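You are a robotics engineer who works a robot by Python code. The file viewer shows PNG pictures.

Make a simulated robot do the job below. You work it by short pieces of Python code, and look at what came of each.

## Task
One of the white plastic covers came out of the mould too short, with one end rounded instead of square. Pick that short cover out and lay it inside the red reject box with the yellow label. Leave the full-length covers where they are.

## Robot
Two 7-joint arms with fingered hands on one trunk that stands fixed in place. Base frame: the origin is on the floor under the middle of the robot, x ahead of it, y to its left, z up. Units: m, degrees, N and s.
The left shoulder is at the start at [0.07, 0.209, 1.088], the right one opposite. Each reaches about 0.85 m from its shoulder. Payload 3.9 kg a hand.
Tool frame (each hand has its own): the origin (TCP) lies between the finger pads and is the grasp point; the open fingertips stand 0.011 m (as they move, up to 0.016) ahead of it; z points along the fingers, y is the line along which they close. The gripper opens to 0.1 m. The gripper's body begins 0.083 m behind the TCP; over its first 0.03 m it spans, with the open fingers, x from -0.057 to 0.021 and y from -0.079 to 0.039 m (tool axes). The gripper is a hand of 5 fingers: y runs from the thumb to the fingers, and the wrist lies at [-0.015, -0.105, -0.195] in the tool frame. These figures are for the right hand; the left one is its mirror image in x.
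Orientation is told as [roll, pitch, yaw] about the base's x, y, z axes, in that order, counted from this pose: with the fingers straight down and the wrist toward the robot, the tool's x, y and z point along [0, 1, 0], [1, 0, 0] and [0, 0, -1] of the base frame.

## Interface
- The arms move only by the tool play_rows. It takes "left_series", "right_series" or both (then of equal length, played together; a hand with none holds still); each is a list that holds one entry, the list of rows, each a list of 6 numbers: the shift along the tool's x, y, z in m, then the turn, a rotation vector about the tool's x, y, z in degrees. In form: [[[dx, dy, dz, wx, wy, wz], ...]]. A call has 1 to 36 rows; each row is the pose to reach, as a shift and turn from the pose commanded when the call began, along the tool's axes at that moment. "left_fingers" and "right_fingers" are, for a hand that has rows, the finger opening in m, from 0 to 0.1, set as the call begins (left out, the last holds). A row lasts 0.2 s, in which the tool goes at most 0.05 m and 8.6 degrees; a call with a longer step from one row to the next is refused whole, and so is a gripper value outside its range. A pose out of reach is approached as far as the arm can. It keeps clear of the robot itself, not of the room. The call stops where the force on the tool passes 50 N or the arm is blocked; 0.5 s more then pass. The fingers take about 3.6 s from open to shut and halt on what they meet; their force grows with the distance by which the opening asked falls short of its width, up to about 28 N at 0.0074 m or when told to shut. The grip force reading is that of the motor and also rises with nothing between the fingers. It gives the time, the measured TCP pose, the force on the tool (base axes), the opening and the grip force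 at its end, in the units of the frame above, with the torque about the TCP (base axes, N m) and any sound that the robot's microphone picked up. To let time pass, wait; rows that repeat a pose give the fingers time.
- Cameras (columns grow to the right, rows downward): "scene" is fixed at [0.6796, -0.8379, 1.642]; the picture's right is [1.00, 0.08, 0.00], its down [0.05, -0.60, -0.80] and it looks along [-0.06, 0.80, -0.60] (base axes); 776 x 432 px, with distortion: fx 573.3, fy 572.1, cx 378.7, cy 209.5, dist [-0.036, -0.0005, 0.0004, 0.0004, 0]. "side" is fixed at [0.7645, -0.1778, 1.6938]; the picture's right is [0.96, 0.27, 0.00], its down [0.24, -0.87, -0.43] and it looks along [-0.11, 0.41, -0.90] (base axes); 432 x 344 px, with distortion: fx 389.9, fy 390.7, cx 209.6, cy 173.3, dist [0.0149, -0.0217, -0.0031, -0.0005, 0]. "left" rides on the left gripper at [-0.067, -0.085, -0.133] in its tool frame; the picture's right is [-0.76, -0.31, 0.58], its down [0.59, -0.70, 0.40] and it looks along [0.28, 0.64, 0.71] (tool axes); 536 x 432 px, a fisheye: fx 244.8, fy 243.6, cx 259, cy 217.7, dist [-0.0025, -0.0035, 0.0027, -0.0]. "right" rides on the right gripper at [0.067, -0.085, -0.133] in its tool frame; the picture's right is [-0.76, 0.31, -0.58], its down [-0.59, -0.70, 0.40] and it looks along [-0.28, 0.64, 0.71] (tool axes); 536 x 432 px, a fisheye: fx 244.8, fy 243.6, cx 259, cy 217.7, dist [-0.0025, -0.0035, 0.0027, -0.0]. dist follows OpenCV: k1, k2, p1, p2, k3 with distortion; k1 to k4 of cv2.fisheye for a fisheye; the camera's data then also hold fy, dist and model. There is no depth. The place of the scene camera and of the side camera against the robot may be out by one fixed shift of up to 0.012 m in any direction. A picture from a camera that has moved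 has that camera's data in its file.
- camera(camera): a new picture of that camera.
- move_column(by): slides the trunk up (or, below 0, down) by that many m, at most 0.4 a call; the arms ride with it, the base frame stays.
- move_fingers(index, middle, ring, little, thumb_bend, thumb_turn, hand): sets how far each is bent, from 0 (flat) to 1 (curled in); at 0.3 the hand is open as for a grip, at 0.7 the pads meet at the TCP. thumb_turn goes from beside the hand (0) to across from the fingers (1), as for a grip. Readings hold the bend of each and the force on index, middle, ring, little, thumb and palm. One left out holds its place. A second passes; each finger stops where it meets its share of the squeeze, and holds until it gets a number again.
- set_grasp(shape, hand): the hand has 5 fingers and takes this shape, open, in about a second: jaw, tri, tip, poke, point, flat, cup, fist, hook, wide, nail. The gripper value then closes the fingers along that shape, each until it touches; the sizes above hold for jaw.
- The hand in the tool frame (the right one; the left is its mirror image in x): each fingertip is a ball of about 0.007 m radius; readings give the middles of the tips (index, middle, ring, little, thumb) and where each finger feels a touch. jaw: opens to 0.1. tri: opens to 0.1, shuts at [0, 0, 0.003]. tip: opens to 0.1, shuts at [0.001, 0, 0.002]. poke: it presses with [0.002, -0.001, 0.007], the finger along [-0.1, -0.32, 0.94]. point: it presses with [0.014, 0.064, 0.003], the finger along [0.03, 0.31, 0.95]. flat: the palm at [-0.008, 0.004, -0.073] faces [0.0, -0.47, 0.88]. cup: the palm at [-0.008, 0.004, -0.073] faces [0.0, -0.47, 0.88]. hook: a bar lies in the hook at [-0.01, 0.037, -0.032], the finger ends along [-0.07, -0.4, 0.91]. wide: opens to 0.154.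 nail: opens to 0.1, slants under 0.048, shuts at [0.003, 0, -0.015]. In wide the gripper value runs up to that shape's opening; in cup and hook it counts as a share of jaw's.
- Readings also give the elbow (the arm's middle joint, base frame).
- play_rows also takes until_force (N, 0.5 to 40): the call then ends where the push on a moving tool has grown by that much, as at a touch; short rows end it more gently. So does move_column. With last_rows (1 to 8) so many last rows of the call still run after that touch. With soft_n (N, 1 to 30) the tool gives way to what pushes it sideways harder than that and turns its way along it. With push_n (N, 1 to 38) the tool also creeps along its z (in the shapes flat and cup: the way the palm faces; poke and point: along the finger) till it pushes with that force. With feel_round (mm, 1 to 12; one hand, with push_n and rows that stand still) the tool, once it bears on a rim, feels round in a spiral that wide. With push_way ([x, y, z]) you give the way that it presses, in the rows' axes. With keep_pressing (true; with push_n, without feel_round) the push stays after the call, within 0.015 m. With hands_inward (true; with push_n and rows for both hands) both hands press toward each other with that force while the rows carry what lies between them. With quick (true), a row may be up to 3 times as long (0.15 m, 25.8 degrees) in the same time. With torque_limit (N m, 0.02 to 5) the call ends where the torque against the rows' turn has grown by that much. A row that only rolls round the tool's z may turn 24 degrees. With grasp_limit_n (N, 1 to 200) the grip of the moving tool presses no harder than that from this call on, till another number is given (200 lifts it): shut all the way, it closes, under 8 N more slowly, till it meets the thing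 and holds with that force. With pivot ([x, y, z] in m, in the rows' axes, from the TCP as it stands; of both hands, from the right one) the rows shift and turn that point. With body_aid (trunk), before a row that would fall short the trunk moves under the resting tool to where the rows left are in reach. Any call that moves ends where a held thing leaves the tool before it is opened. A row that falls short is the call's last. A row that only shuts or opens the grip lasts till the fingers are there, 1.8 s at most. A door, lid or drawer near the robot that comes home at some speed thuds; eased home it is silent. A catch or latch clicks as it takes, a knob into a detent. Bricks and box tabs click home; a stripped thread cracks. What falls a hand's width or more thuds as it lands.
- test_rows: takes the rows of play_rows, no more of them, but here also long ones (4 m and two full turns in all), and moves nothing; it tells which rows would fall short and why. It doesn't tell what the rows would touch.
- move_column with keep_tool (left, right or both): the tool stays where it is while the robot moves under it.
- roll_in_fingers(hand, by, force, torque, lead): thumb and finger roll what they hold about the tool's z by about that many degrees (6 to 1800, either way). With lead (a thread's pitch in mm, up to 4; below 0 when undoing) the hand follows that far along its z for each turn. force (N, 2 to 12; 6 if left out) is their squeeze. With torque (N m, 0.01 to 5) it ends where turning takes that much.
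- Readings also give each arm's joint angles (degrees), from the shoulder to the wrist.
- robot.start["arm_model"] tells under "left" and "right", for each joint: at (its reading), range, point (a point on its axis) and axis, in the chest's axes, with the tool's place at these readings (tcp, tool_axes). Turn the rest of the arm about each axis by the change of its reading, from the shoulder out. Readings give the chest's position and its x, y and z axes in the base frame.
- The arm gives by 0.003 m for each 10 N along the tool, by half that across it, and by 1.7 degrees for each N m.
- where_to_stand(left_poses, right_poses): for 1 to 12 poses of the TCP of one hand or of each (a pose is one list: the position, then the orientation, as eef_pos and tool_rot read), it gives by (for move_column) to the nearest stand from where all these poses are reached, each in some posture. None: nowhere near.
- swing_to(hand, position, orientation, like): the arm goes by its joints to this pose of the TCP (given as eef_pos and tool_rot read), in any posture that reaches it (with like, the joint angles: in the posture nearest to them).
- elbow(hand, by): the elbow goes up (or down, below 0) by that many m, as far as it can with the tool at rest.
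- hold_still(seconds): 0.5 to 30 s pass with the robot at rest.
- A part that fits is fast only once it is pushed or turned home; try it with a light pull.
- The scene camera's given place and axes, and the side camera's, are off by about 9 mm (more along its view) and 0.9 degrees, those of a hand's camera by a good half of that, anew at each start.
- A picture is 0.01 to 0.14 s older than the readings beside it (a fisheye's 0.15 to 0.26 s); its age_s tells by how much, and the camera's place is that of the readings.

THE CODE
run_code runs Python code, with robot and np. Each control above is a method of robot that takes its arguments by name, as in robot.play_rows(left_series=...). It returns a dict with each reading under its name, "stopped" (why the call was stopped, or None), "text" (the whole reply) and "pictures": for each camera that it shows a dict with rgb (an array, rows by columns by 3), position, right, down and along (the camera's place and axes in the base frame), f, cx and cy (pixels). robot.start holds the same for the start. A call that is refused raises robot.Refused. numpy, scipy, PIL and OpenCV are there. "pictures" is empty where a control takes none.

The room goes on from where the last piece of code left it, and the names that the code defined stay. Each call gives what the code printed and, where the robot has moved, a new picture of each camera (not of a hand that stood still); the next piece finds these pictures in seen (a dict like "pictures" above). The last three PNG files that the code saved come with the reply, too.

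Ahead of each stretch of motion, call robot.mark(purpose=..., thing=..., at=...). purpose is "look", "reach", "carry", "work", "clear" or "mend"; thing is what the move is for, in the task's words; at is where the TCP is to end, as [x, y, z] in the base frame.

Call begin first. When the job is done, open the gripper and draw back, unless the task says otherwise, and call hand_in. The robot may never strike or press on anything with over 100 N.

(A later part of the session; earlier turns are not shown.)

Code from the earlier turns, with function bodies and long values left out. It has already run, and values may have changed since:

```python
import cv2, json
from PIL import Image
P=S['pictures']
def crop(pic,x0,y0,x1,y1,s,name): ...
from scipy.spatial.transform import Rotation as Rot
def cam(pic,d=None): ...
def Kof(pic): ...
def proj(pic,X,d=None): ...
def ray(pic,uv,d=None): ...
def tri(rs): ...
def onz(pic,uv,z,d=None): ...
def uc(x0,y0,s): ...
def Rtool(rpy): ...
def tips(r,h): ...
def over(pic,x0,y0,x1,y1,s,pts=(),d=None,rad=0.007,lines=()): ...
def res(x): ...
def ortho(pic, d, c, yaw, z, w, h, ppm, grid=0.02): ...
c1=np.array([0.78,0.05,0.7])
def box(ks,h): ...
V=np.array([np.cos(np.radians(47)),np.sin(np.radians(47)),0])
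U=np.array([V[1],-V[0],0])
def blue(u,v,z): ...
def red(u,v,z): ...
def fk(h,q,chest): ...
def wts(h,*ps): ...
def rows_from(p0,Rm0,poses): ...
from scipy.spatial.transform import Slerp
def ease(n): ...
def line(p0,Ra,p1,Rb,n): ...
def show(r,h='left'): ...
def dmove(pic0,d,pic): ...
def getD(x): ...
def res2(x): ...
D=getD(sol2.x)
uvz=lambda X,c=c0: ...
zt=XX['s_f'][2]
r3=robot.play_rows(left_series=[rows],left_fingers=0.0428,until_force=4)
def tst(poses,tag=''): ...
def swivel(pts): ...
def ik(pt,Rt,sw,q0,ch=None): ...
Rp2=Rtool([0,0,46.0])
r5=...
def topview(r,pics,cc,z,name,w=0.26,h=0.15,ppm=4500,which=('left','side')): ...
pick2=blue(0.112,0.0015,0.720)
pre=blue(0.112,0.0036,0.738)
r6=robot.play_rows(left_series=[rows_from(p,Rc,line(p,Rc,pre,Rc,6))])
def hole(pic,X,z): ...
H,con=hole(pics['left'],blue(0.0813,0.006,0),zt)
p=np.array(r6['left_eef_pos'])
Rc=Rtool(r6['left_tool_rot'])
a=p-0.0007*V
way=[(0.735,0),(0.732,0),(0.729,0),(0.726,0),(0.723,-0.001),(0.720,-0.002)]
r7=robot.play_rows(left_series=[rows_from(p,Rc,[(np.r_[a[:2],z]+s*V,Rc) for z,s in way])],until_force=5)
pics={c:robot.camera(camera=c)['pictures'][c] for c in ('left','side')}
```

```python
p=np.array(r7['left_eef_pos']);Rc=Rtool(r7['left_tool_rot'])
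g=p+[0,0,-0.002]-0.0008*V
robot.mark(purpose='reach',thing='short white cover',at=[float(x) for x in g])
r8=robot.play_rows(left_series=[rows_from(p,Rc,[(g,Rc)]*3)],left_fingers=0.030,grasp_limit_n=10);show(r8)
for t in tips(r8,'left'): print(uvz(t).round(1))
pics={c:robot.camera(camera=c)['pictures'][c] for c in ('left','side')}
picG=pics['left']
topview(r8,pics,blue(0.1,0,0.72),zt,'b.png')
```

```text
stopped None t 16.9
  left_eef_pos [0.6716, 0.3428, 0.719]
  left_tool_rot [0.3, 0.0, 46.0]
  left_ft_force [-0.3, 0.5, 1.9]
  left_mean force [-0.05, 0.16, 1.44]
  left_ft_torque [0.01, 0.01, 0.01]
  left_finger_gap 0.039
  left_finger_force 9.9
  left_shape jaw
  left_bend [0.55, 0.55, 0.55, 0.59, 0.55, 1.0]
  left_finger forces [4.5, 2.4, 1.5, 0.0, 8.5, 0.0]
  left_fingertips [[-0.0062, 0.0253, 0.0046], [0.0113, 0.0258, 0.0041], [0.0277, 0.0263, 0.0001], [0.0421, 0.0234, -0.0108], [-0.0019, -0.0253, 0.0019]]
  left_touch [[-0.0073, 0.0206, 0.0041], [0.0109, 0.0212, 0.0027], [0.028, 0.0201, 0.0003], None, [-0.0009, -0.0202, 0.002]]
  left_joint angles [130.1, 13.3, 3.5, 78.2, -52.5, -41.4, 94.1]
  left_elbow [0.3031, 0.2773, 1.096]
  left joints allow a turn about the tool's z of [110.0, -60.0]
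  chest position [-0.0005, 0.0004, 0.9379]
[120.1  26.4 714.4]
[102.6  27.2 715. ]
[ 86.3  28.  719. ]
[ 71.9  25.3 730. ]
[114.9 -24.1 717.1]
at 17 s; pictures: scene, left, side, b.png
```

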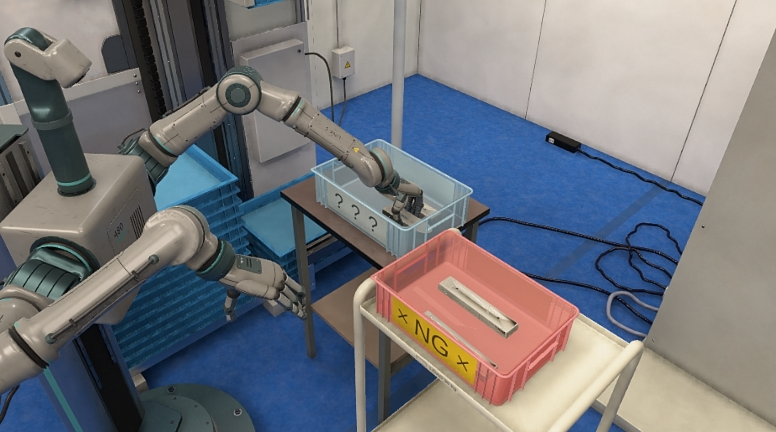

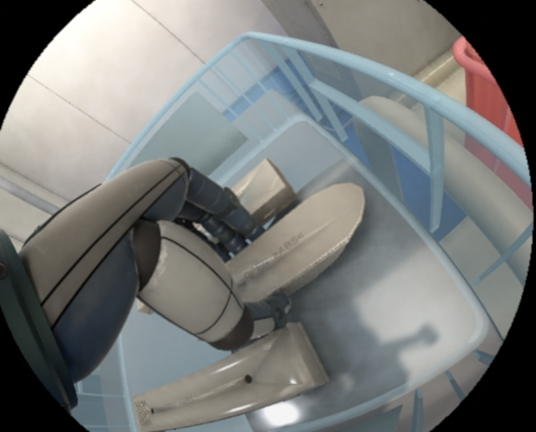

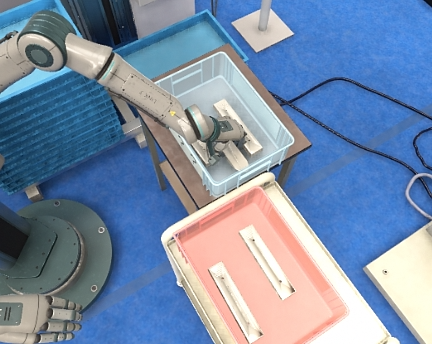

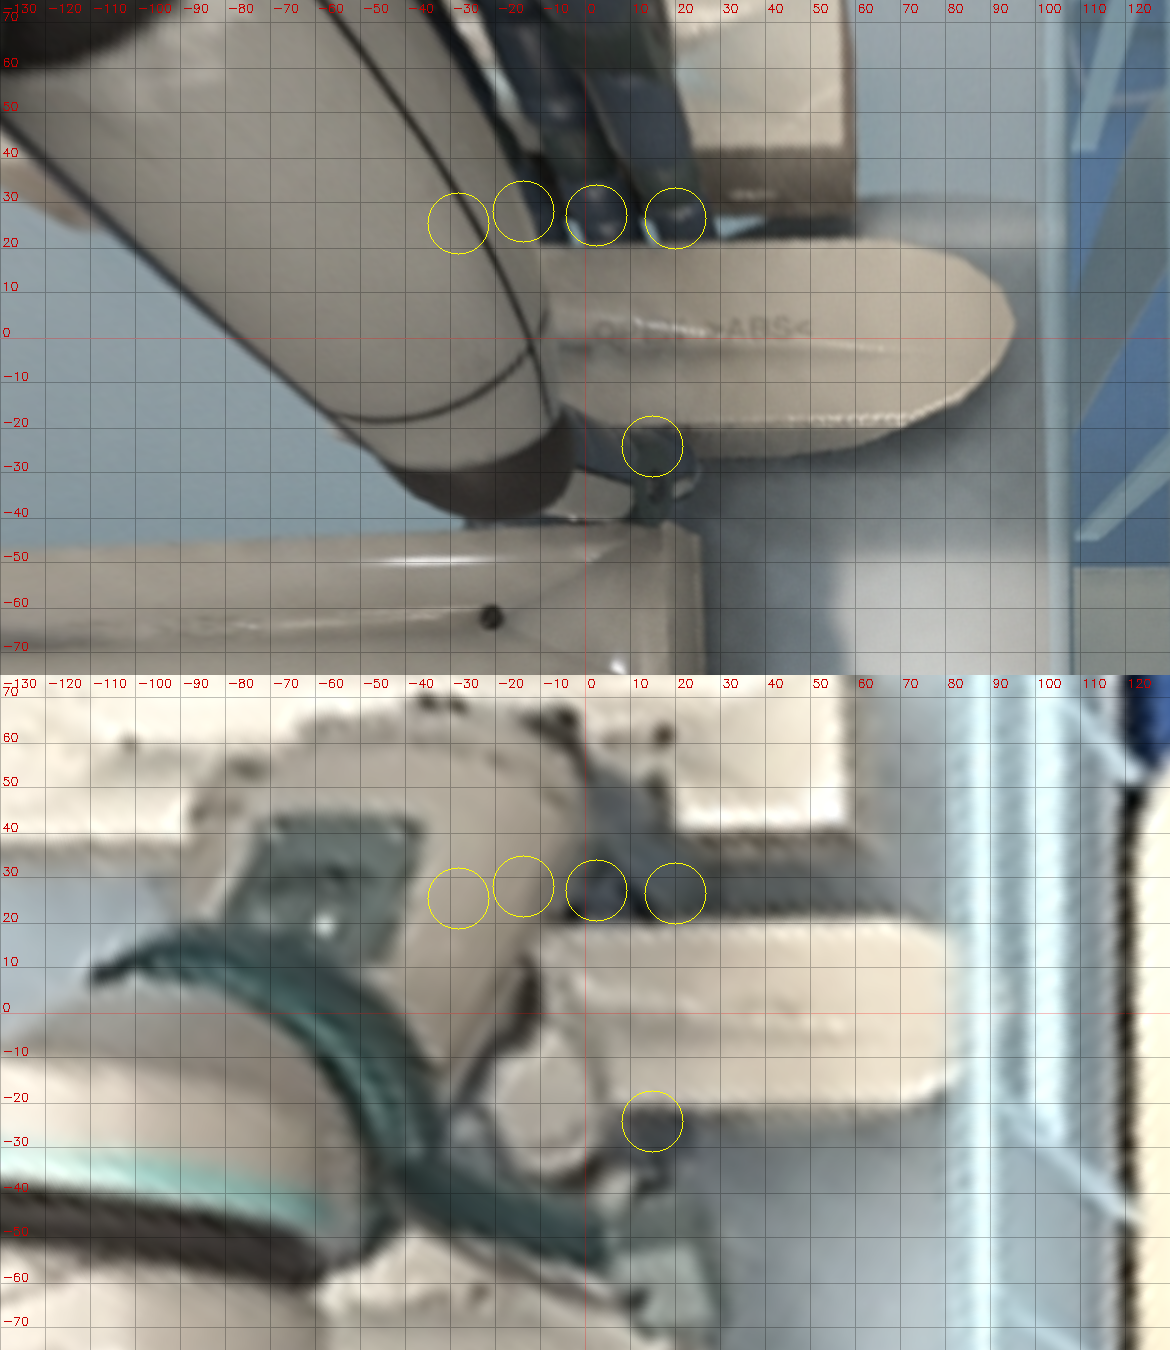

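```python
p=np.array(r8['left_eef_pos']);Rc=Rtool(r8['left_tool_rot']);pG=p.copy()
place=red(-0.038,-0.005,0.700);Rq=Rtool([0.3,0,44.0])
ov=place.copy();ov[2]=0.822
def bez(cp,n=200):
    from math import comb
    t=np.linspace(0,1,n)[:,None];m=len(cp)-1
    return sum(comb(m,i)*t**i*(1-t)**(m-i)*np.array(c) for i,c in enumerate(cp))
a=p-0.008*U;a[2]=0.825
b=a+0.25*(ov-a)*[1,1,0];b[2]=0.858
path=np.vstack([bez([p,p+[0,0,.04],a-[0,0,.04],a]),bez([a,np.r_[a[:2],0.858],b])[1:],bez([b,np.r_[(ov-0.1*(ov-a))[:2],0.858],ov])[1:]])
sl=np.r_[0,np.cumsum(np.linalg.norm(np.diff(path,axis=0),axis=1))]
SL=Slerp([0,1],Rot.from_matrix([Rc,Rq]))
poses=[]
for s in ease(22):
    q=np.array([np.interp(s*sl[-1],sl,path[:,i]) for i in range(3)])
    poses.append((q,SL(np.clip((s-0.3)/0.7,0,1)).as_matrix()))
rows=rows_from(p,Rc,poses)
t=robot.test_rows(left_series=[rows+rows_from(p,Rc,[(place,Rq)])])['text'];print(t)
if 'every row is in reach' in t:
    robot.mark(purpose='carry',thing='short white cover',at=[float(x) for x in place])
    r9=robot.play_rows(left_series=[rows]);show(r9)
```

```text
every row is in reach
left fingertips at the last pose, as now bent (base frame): [[0.772, 0.085, 0.696], [0.76, 0.098, 0.697], [0.748, 0.11, 0.699], [0.737, 0.119, 0.711], [0.731, 0.053, 0.698]]
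stopped None t 21.8
  left_eef_pos [0.7469, 0.0727, 0.8208]
  left_tool_rot [-0.3, 0.0, 44.1]
  left_ft_force [-0.1, -0.4, -0.5]
  left_ft_torque [0.0, -0.02, 0.05]
  left_finger_gap 0.0389
  left_finger_force 10.4
  left_shape jaw
  left_bend [0.55, 0.55, 0.55, 0.59, 0.55, 1.0]
  left_finger forces [4.5, 2.6, 1.4, 0.0, 8.8, 0.0]
  left_fingertips [[-0.0062, 0.0253, 0.0046], [0.0117, 0.0257, 0.0051], [0.0269, 0.0258, 0.0012], [0.0421, 0.0234, -0.0108], [0.0001, -0.0263, 0.002]]
  left_touch [[-0.0055, 0.0211, 0.0023], [0.0106, 0.0217, 0.0027], [0.027, 0.0206, 0.0021], None, [-0.0005, -0.021, 0.0016]]
  left_joint angles [101.4, -16.9, 22.5, 7.4, -24.5, -92.7, 94.1]
  left_elbow [0.3446, 0.1145, 0.9666]
  left joints allow a turn about the tool's z of [0.0, 0.0]
  chest position [-0.0004, 0.0005, 0.9381]
at 22 s; pictures: scene, left, side
```

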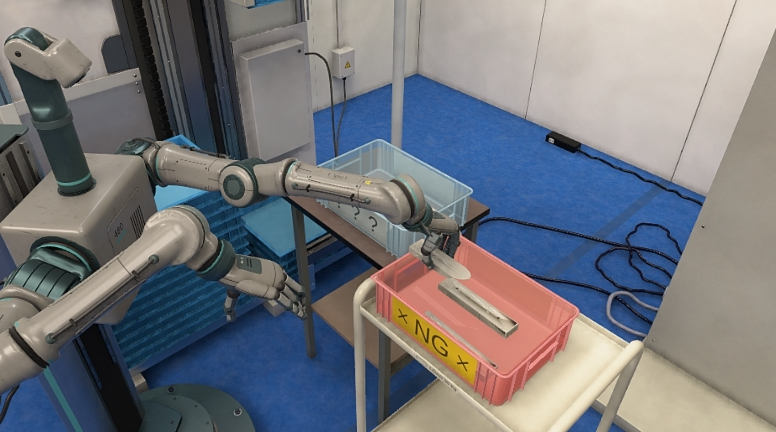

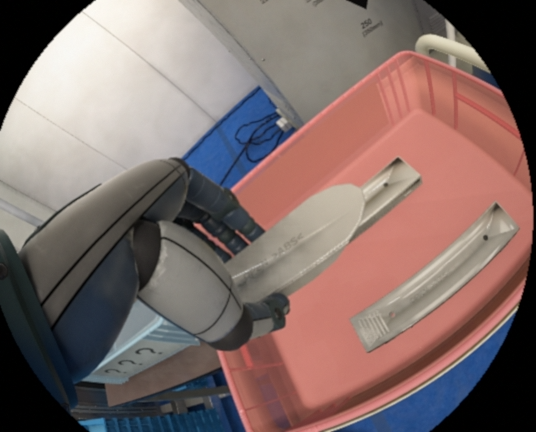

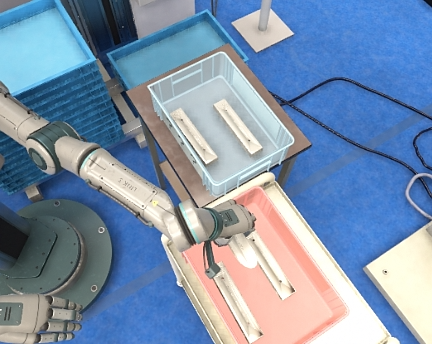

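```python
p=np.array(r9['left_eef_pos']);Rc=Rtool(r9['left_tool_rot'])
RG=Rtool(r8['left_tool_rot'])
outl=np.array([blue(u/1000,v/1000,zt) for u,v in ((42,19.3),(168,22),(196,3),(168,-18.5),(42,-21.5))])
outl_t=(outl-pG)@RG
now=p+outl_t@Rc.T
print([uvz(q,c1).round() for q in now],uvz(p,c1))
ims=[]
for c in ('left','side'):
    im=ortho(seen[c],dmove(P[c],D[c],seen[c]),c1,47,0.702,0.36,0.22,3000,0.02)
    cv2.polylines(im,[np.array([[540+uvz(q,c1)[0]*3,330-uvz(q,c1)[1]*3] for q in now]).astype(np.int32)],True,(0,0,255),1)
    for t in tips(r9,'left'):
        q=uvz(t,c1);cv2.circle(im,(int(540+q[0]*3),int(330-q[1]*3)),21,(255,255,0),1)
    ims.append(im)
Image.fromarray(np.vstack(ims)).save('a.png')
Image.fromarray(over(seen['scene'],380,200,520,320,8,[],D['scene'],lines=[list(now)+[now[0]]])).save('b.png')
```

```text
[array([-111.,   14.,  823.]), array([ 15.,  13., 824.]), array([ 43.,  -7., 825.]), array([ 14., -27., 824.]), array([-112.,  -26.,  823.])] [-39.6891703   -5.97241669 820.8       ]
at 22 s; pictures: a.png, b.png
```

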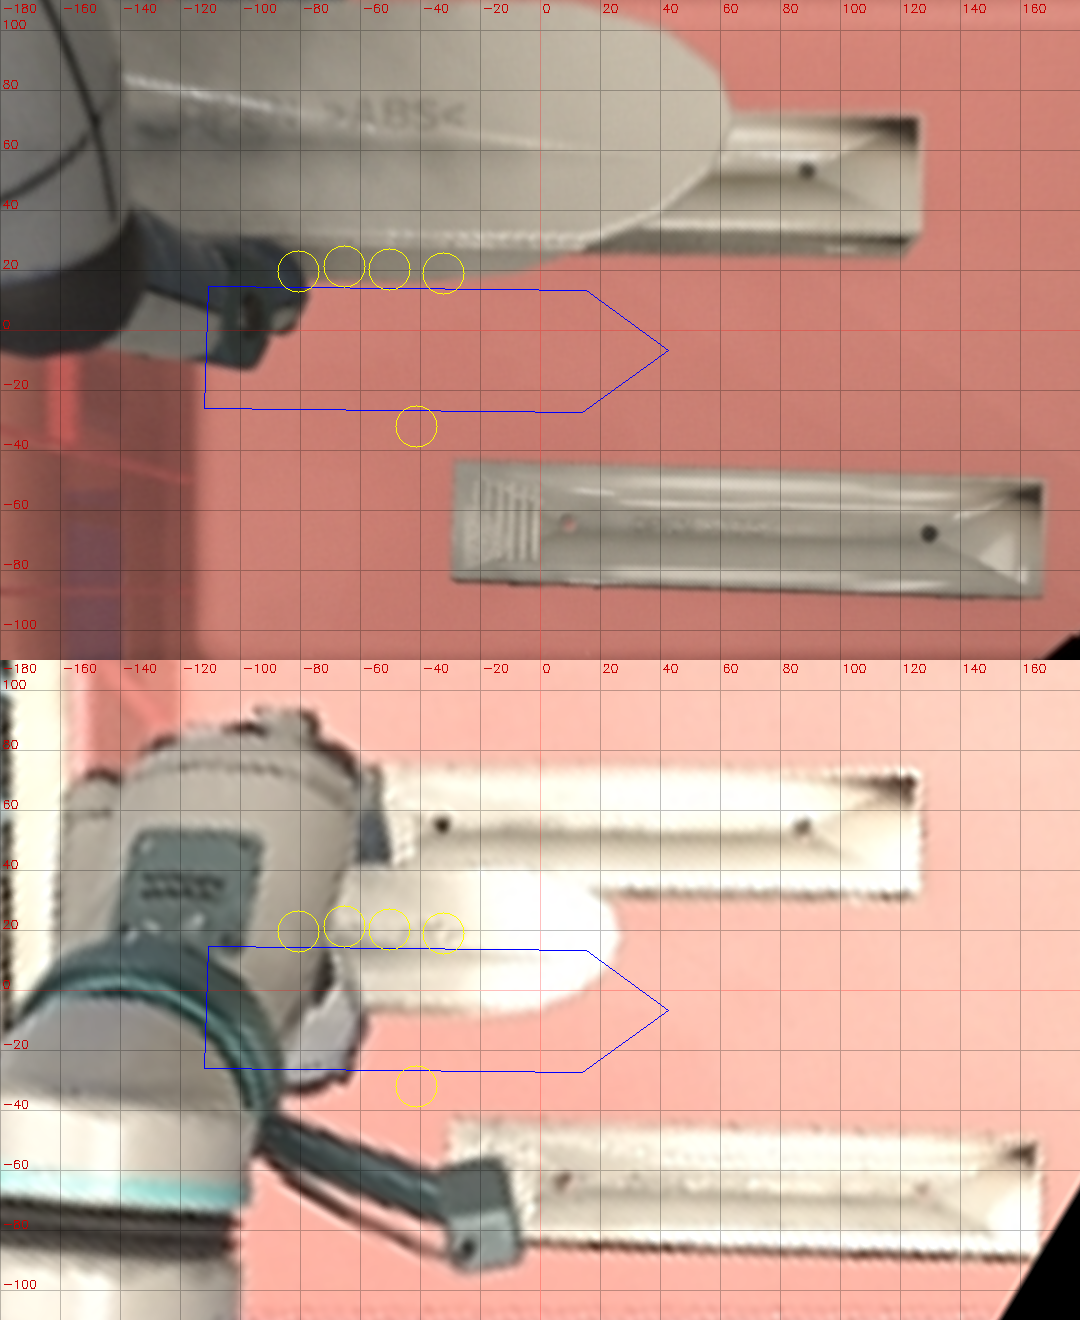

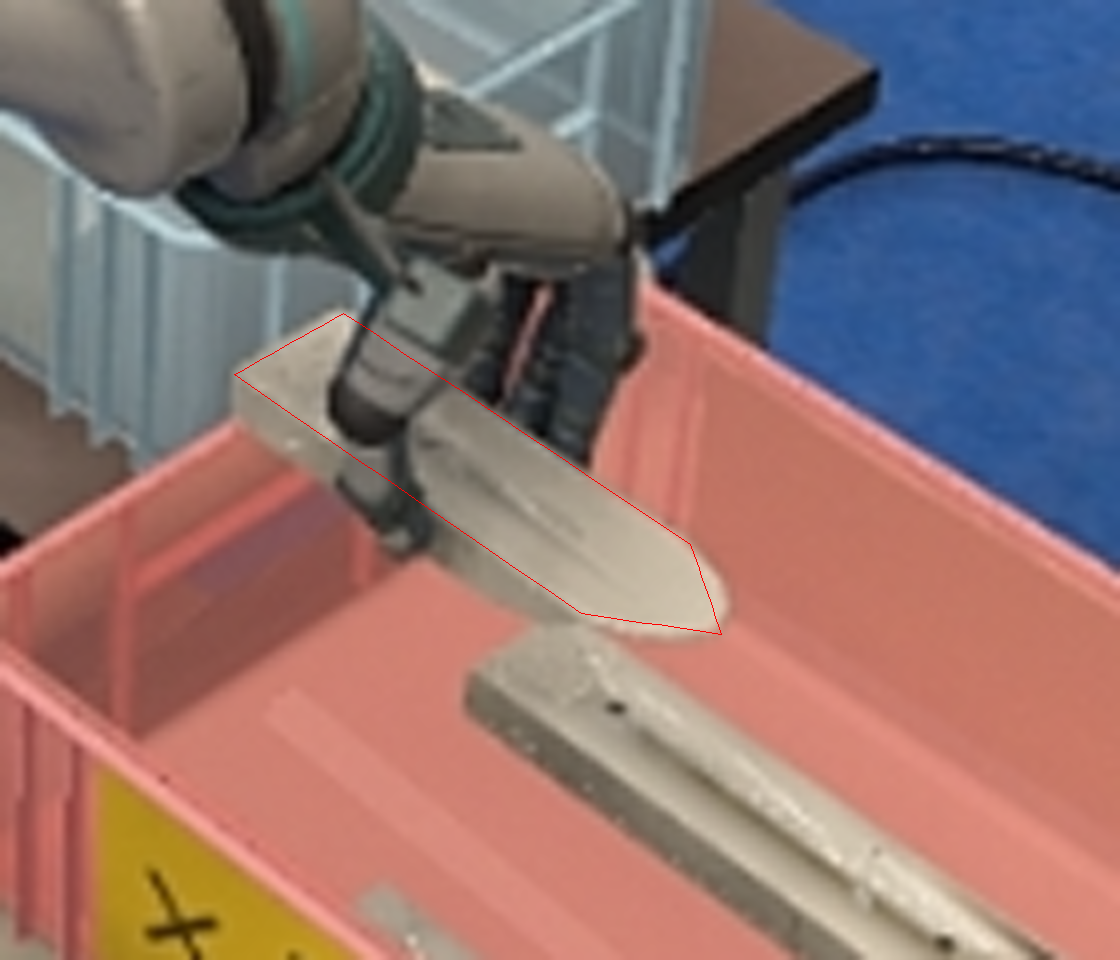

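```python
lo=p-0.002*V;lo[2]=0.709
robot.mark(purpose='carry',thing='short white cover',at=[float(lo[0]),float(lo[1]),0.699])
r10=robot.play_rows(left_series=[rows_from(p,Rc,line(p,Rc,lo,Rc,9))]);show(r10)
if r10['stopped'] is None and np.linalg.norm(r10['left_ft_force'])<2.5:
    p=np.array(r10['left_eef_pos']);Rc=Rtool(r10['left_tool_rot'])
    r11=robot.play_rows(left_series=[rows_from(p,Rc,[(np.r_[p[:2],z],Rc) for z in (0.706,0.7035,0.7015,0.700,0.699,0.698,0.697,0.696)])],until_force=2.0);show(r11)
    print(uvz(np.array(r11['left_eef_pos']),c1))
```

```text
stopped None t 24.0
  left_eef_pos [0.7473, 0.0704, 0.7079]
  left_tool_rot [-0.3, -0.1, 44.1]
  left_ft_force [0.0, 0.3, -0.3]
  left_ft_torque [-0.01, -0.03, 0.06]
  left_finger_gap 0.0389
  left_finger_force 10.1
  left_shape jaw
  left_bend [0.55, 0.55, 0.55, 0.59, 0.55, 1.0]
  left_finger forces [4.4, 2.7, 1.5, 0.0, 8.7, 0.0]
  left_fingertips [[-0.0062, 0.0253, 0.0046], [0.0117, 0.0257, 0.0051], [0.0269, 0.0258, 0.0012], [0.0421, 0.0234, -0.0108], [0.0001, -0.0263, 0.002]]
  left_touch [[-0.0067, 0.0216, 0.003], [0.0105, 0.0206, 0.0027], [0.0265, 0.0205, 0.0013], None, [-0.0001, -0.021, 0.0023]]
  left_joint angles [99.3, -15.4, 16.4, 23.2, -30.2, -75.8, 99.7]
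  left_elbow [0.3452, 0.1237, 0.9555]
  left joints allow a turn about the tool's z of [90.0, 0.0]
  chest position [-0.0001, 0.0008, 0.938]
stopped None t 25.8
  left_eef_pos [0.7457, 0.0724, 0.6992]
  left_tool_rot [-0.3, -0.1, 44.1]
  left_ft_force [0.0, -0.7, 1.9]
  left_ft_torque [0.01, 0.01, -0.02]
  left_finger_gap 0.0386
  left_finger_force 10.1
  left_shape jaw
  left_bend [0.55, 0.55, 0.55, 0.59, 0.55, 1.0]
  left_finger forces [4.5, 2.8, 1.1, 0.0, 8.5, 0.0]
  left_fingertips [[-0.0073, 0.0255, 0.0043], [0.0117, 0.0257, 0.0051], [0.0282, 0.0261, -0.0002], [0.0421, 0.0234, -0.0108], [-0.0002, -0.0261, 0.0032]]
  left_touch [[-0.0067, 0.0217, 0.0028], [0.0108, 0.0211, 0.0041], [0.0278, 0.0207, -0.0001], None, [-0.0004, -0.0214, 0.003]]
  left_joint angles [98.4, -15.6, 15.9, 23.1, -30.5, -74.9, 100.0]
  left_elbow [0.3469, 0.124, 0.9525]
  left joints allow a turn about the tool's z of [90.0, 0.0]
  chest position [-0.0002, 0.0008, 0.9381]
[-40.36219523  -7.01022083 699.2       ]
at 26 s; pictures: scene, left, side
```

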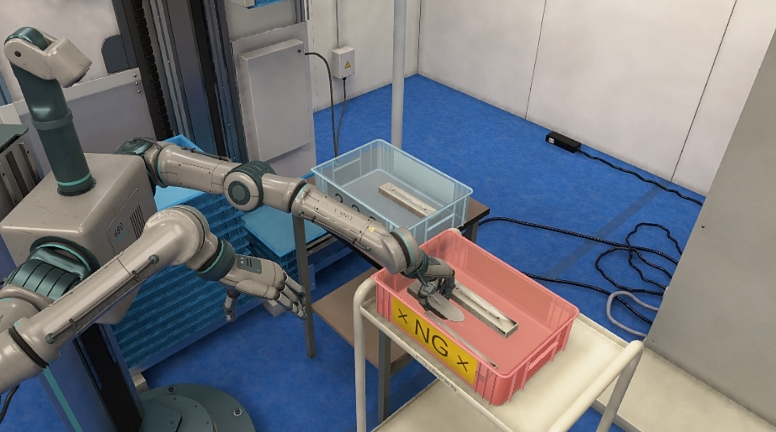

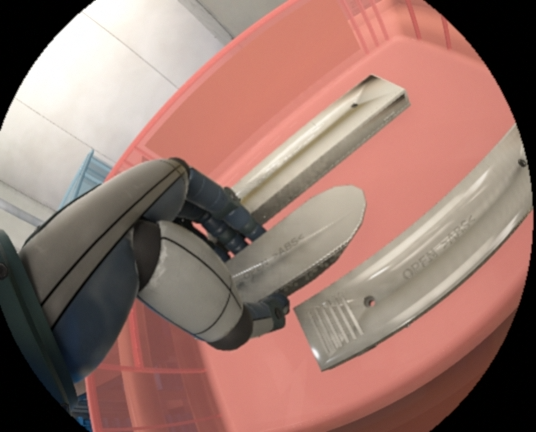

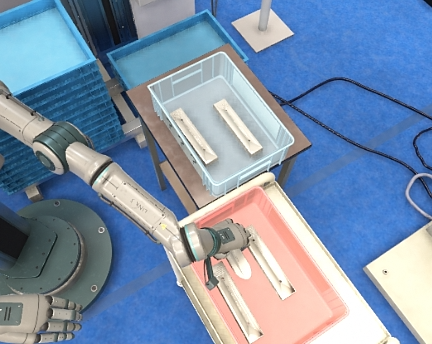

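```python
p=np.array(r11['left_eef_pos']);Rc=Rtool(r11['left_tool_rot'])
end=np.array([0.62,0.16,0.90]);Re=Rtool([0,0,30])
a=p+[-0.004,0.002,0.105]
path=np.vstack([bez([p,a]),bez([a,a+[0,0,0.07],end])[1:]])
sl=np.r_[0,np.cumsum(np.linalg.norm(np.diff(path,axis=0),axis=1))]
SL=Slerp([0,1],Rot.from_matrix([Rc,Re]))
poses=[(np.array([np.interp(s*sl[-1],sl,path[:,i]) for i in range(3)]),SL(np.clip((s-0.35)/0.65,0,1)).as_matrix()) for s in ease(13)]
rows=rows_from(p,Rc,poses)
t=robot.test_rows(left_series=[rows])['text'];print(t)
if 'every row is in reach' in t:
    robot.mark(purpose='clear',thing='short white cover',at=[float(x) for x in end])
    r12=robot.play_rows(left_series=[[[0,0,0,0,0,0]]],left_fingers=0.047);show(r12)
    if r12['left_finger_gap']>0.044 and max(r12['left_finger forces'])<1:
        r13=robot.play_rows(left_series=[rows]);show(r13)
```

```text
every row is in reach
left fingertips at the last pose, as now bent (base frame): [[0.648, 0.165, 0.896], [0.639, 0.181, 0.896], [0.631, 0.196, 0.9], [0.622, 0.207, 0.911], [0.599, 0.145, 0.897]]
stopped None t 27.1
  left_eef_pos [0.7477, 0.0709, 0.6995]
  left_tool_rot [-0.3, 0.0, 44.1]
  left_ft_force [-0.5, 0.4, 0.1]
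  left_mean force [-0.03, -0.1, 0.78]
  left_ft_torque [-0.01, 0.02, -0.01]
  left_finger_gap 0.0459
  left_finger_force 0.1
  left_shape jaw
  left_bend [0.52, 0.52, 0.51, 0.52, 0.52, 1.0]
  left_finger forces [0.0, 0.1, 0.0, 0.0, 0.0, 0.0]
  left_fingertips [[-0.0058, 0.0291, 0.0039], [0.0107, 0.0304, 0.0038], [0.028, 0.0312, -0.0001], [0.041, 0.0331, -0.0131], [0.0, -0.031, 0.0023]]
  left_joint angles [97.5, -15.7, 15.9, 21.7, -30.4, -75.4, 99.6]
  left_elbow [0.35, 0.1267, 0.9473]
  left joints allow a turn about the tool's z of [90.0, 0.0]
  chest position [-0.0001, 0.0008, 0.938]
stopped None t 30.1
  left_eef_pos [0.6214, 0.1577, 0.9]
  left_tool_rot [0.1, 0.0, 29.8]
  left_ft_force [0.6, 0.6, 2.1]
  left_ft_torque [0.03, -0.01, -0.06]
  left_finger_gap 0.0472
  left_finger_force 0.0
  left_shape jaw
  left_bend [0.52, 0.51, 0.51, 0.51, 0.51, 1.0]
  left_finger forces [0.0, 0.0, 0.0, 0.1, 0.0, 0.1]
  left_fingertips [[-0.0063, 0.0303, 0.0039], [0.0107, 0.0312, 0.0044], [0.0269, 0.0305, 0.0001], [0.0432, 0.0316, -0.0114], [0.0001, -0.0318, 0.0041]]
  left_joint angles [154.4, 7.7, 21.5, 89.4, -38.1, -60.3, 87.9]
  left_elbow [0.221, 0.233, 1.1868]
  left joints allow a turn about the tool's z of [140.0, -80.0]
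  chest position [-0.0001, 0.0008, 0.9381]
at 30 s; pictures: scene, left, side
```

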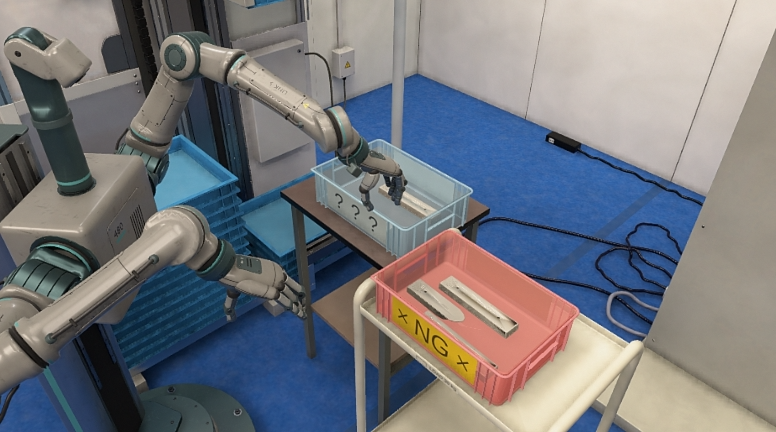

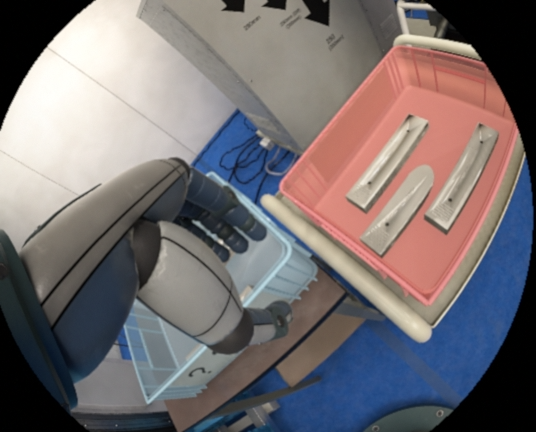

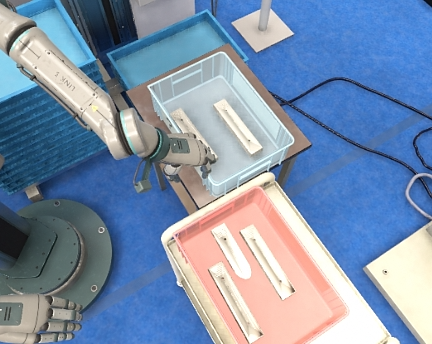

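```python
now=robot.camera(camera='side')['pictures']['side']
A=[ortho(q,D['side'],blue(0.04,0,0),47,0.722,0.40,0.28,1700) for q in (P['side'],now)]
B=[ortho(q,D['side'],red(0.04,0,0),47,0.702,0.40,0.28,1700) for q in (P['side'],now)]
Image.fromarray(np.vstack([np.hstack(A),np.hstack(B)])).save('a.png')
for r in (r3,r7,r9,r11,r12,r13): print([l for l in r['text'].split('\n') if 'sound' in l.lower() or 'heard' in l.lower()])
```

```text
[]
[]
[]
[]
[]
[]
at 30 s; pictures: a.png
```

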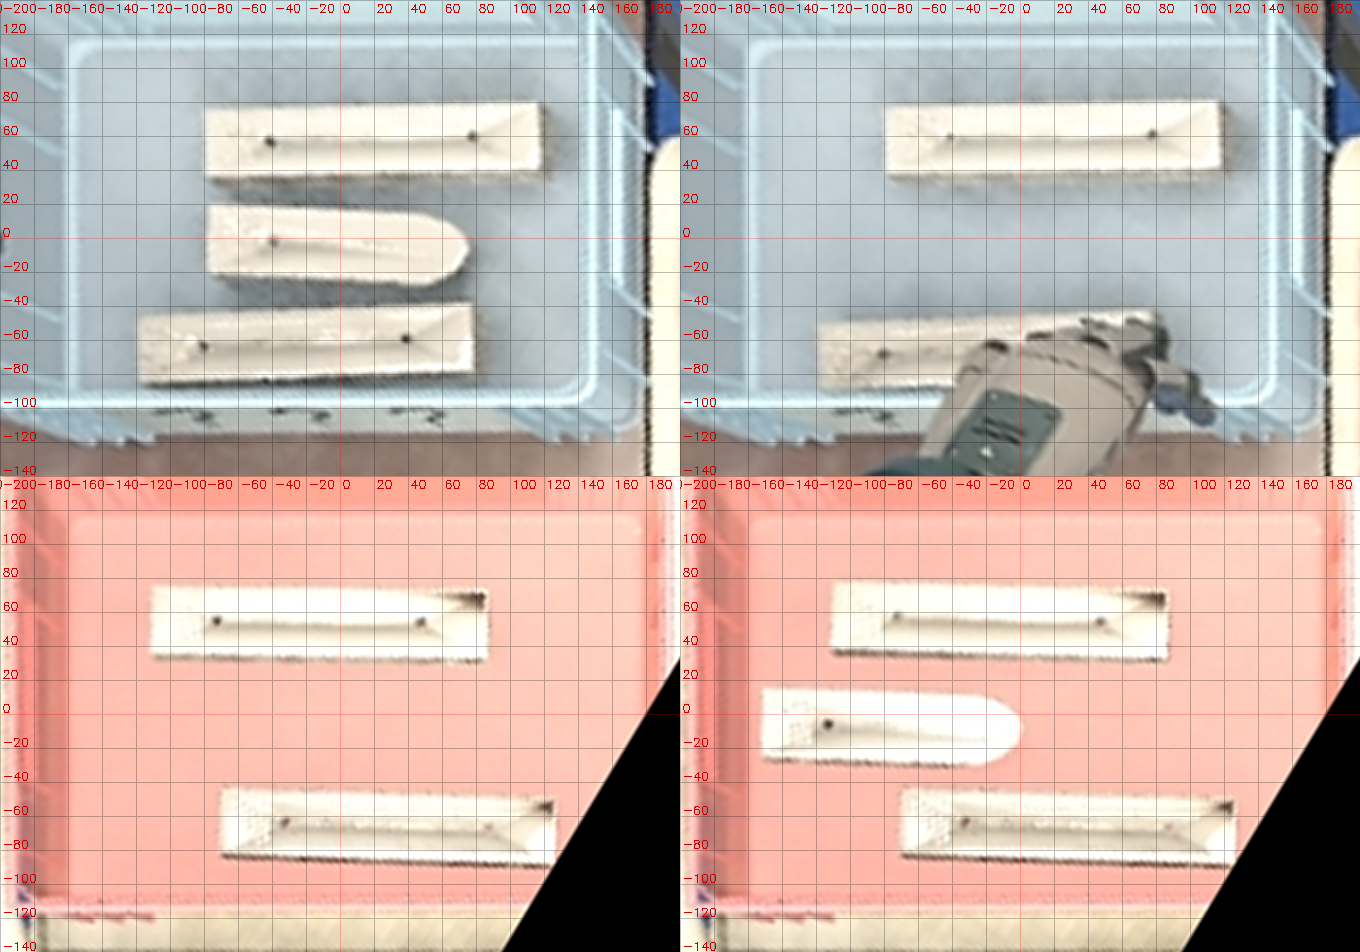

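Request:
hand_in()

```text
Handed in.
```

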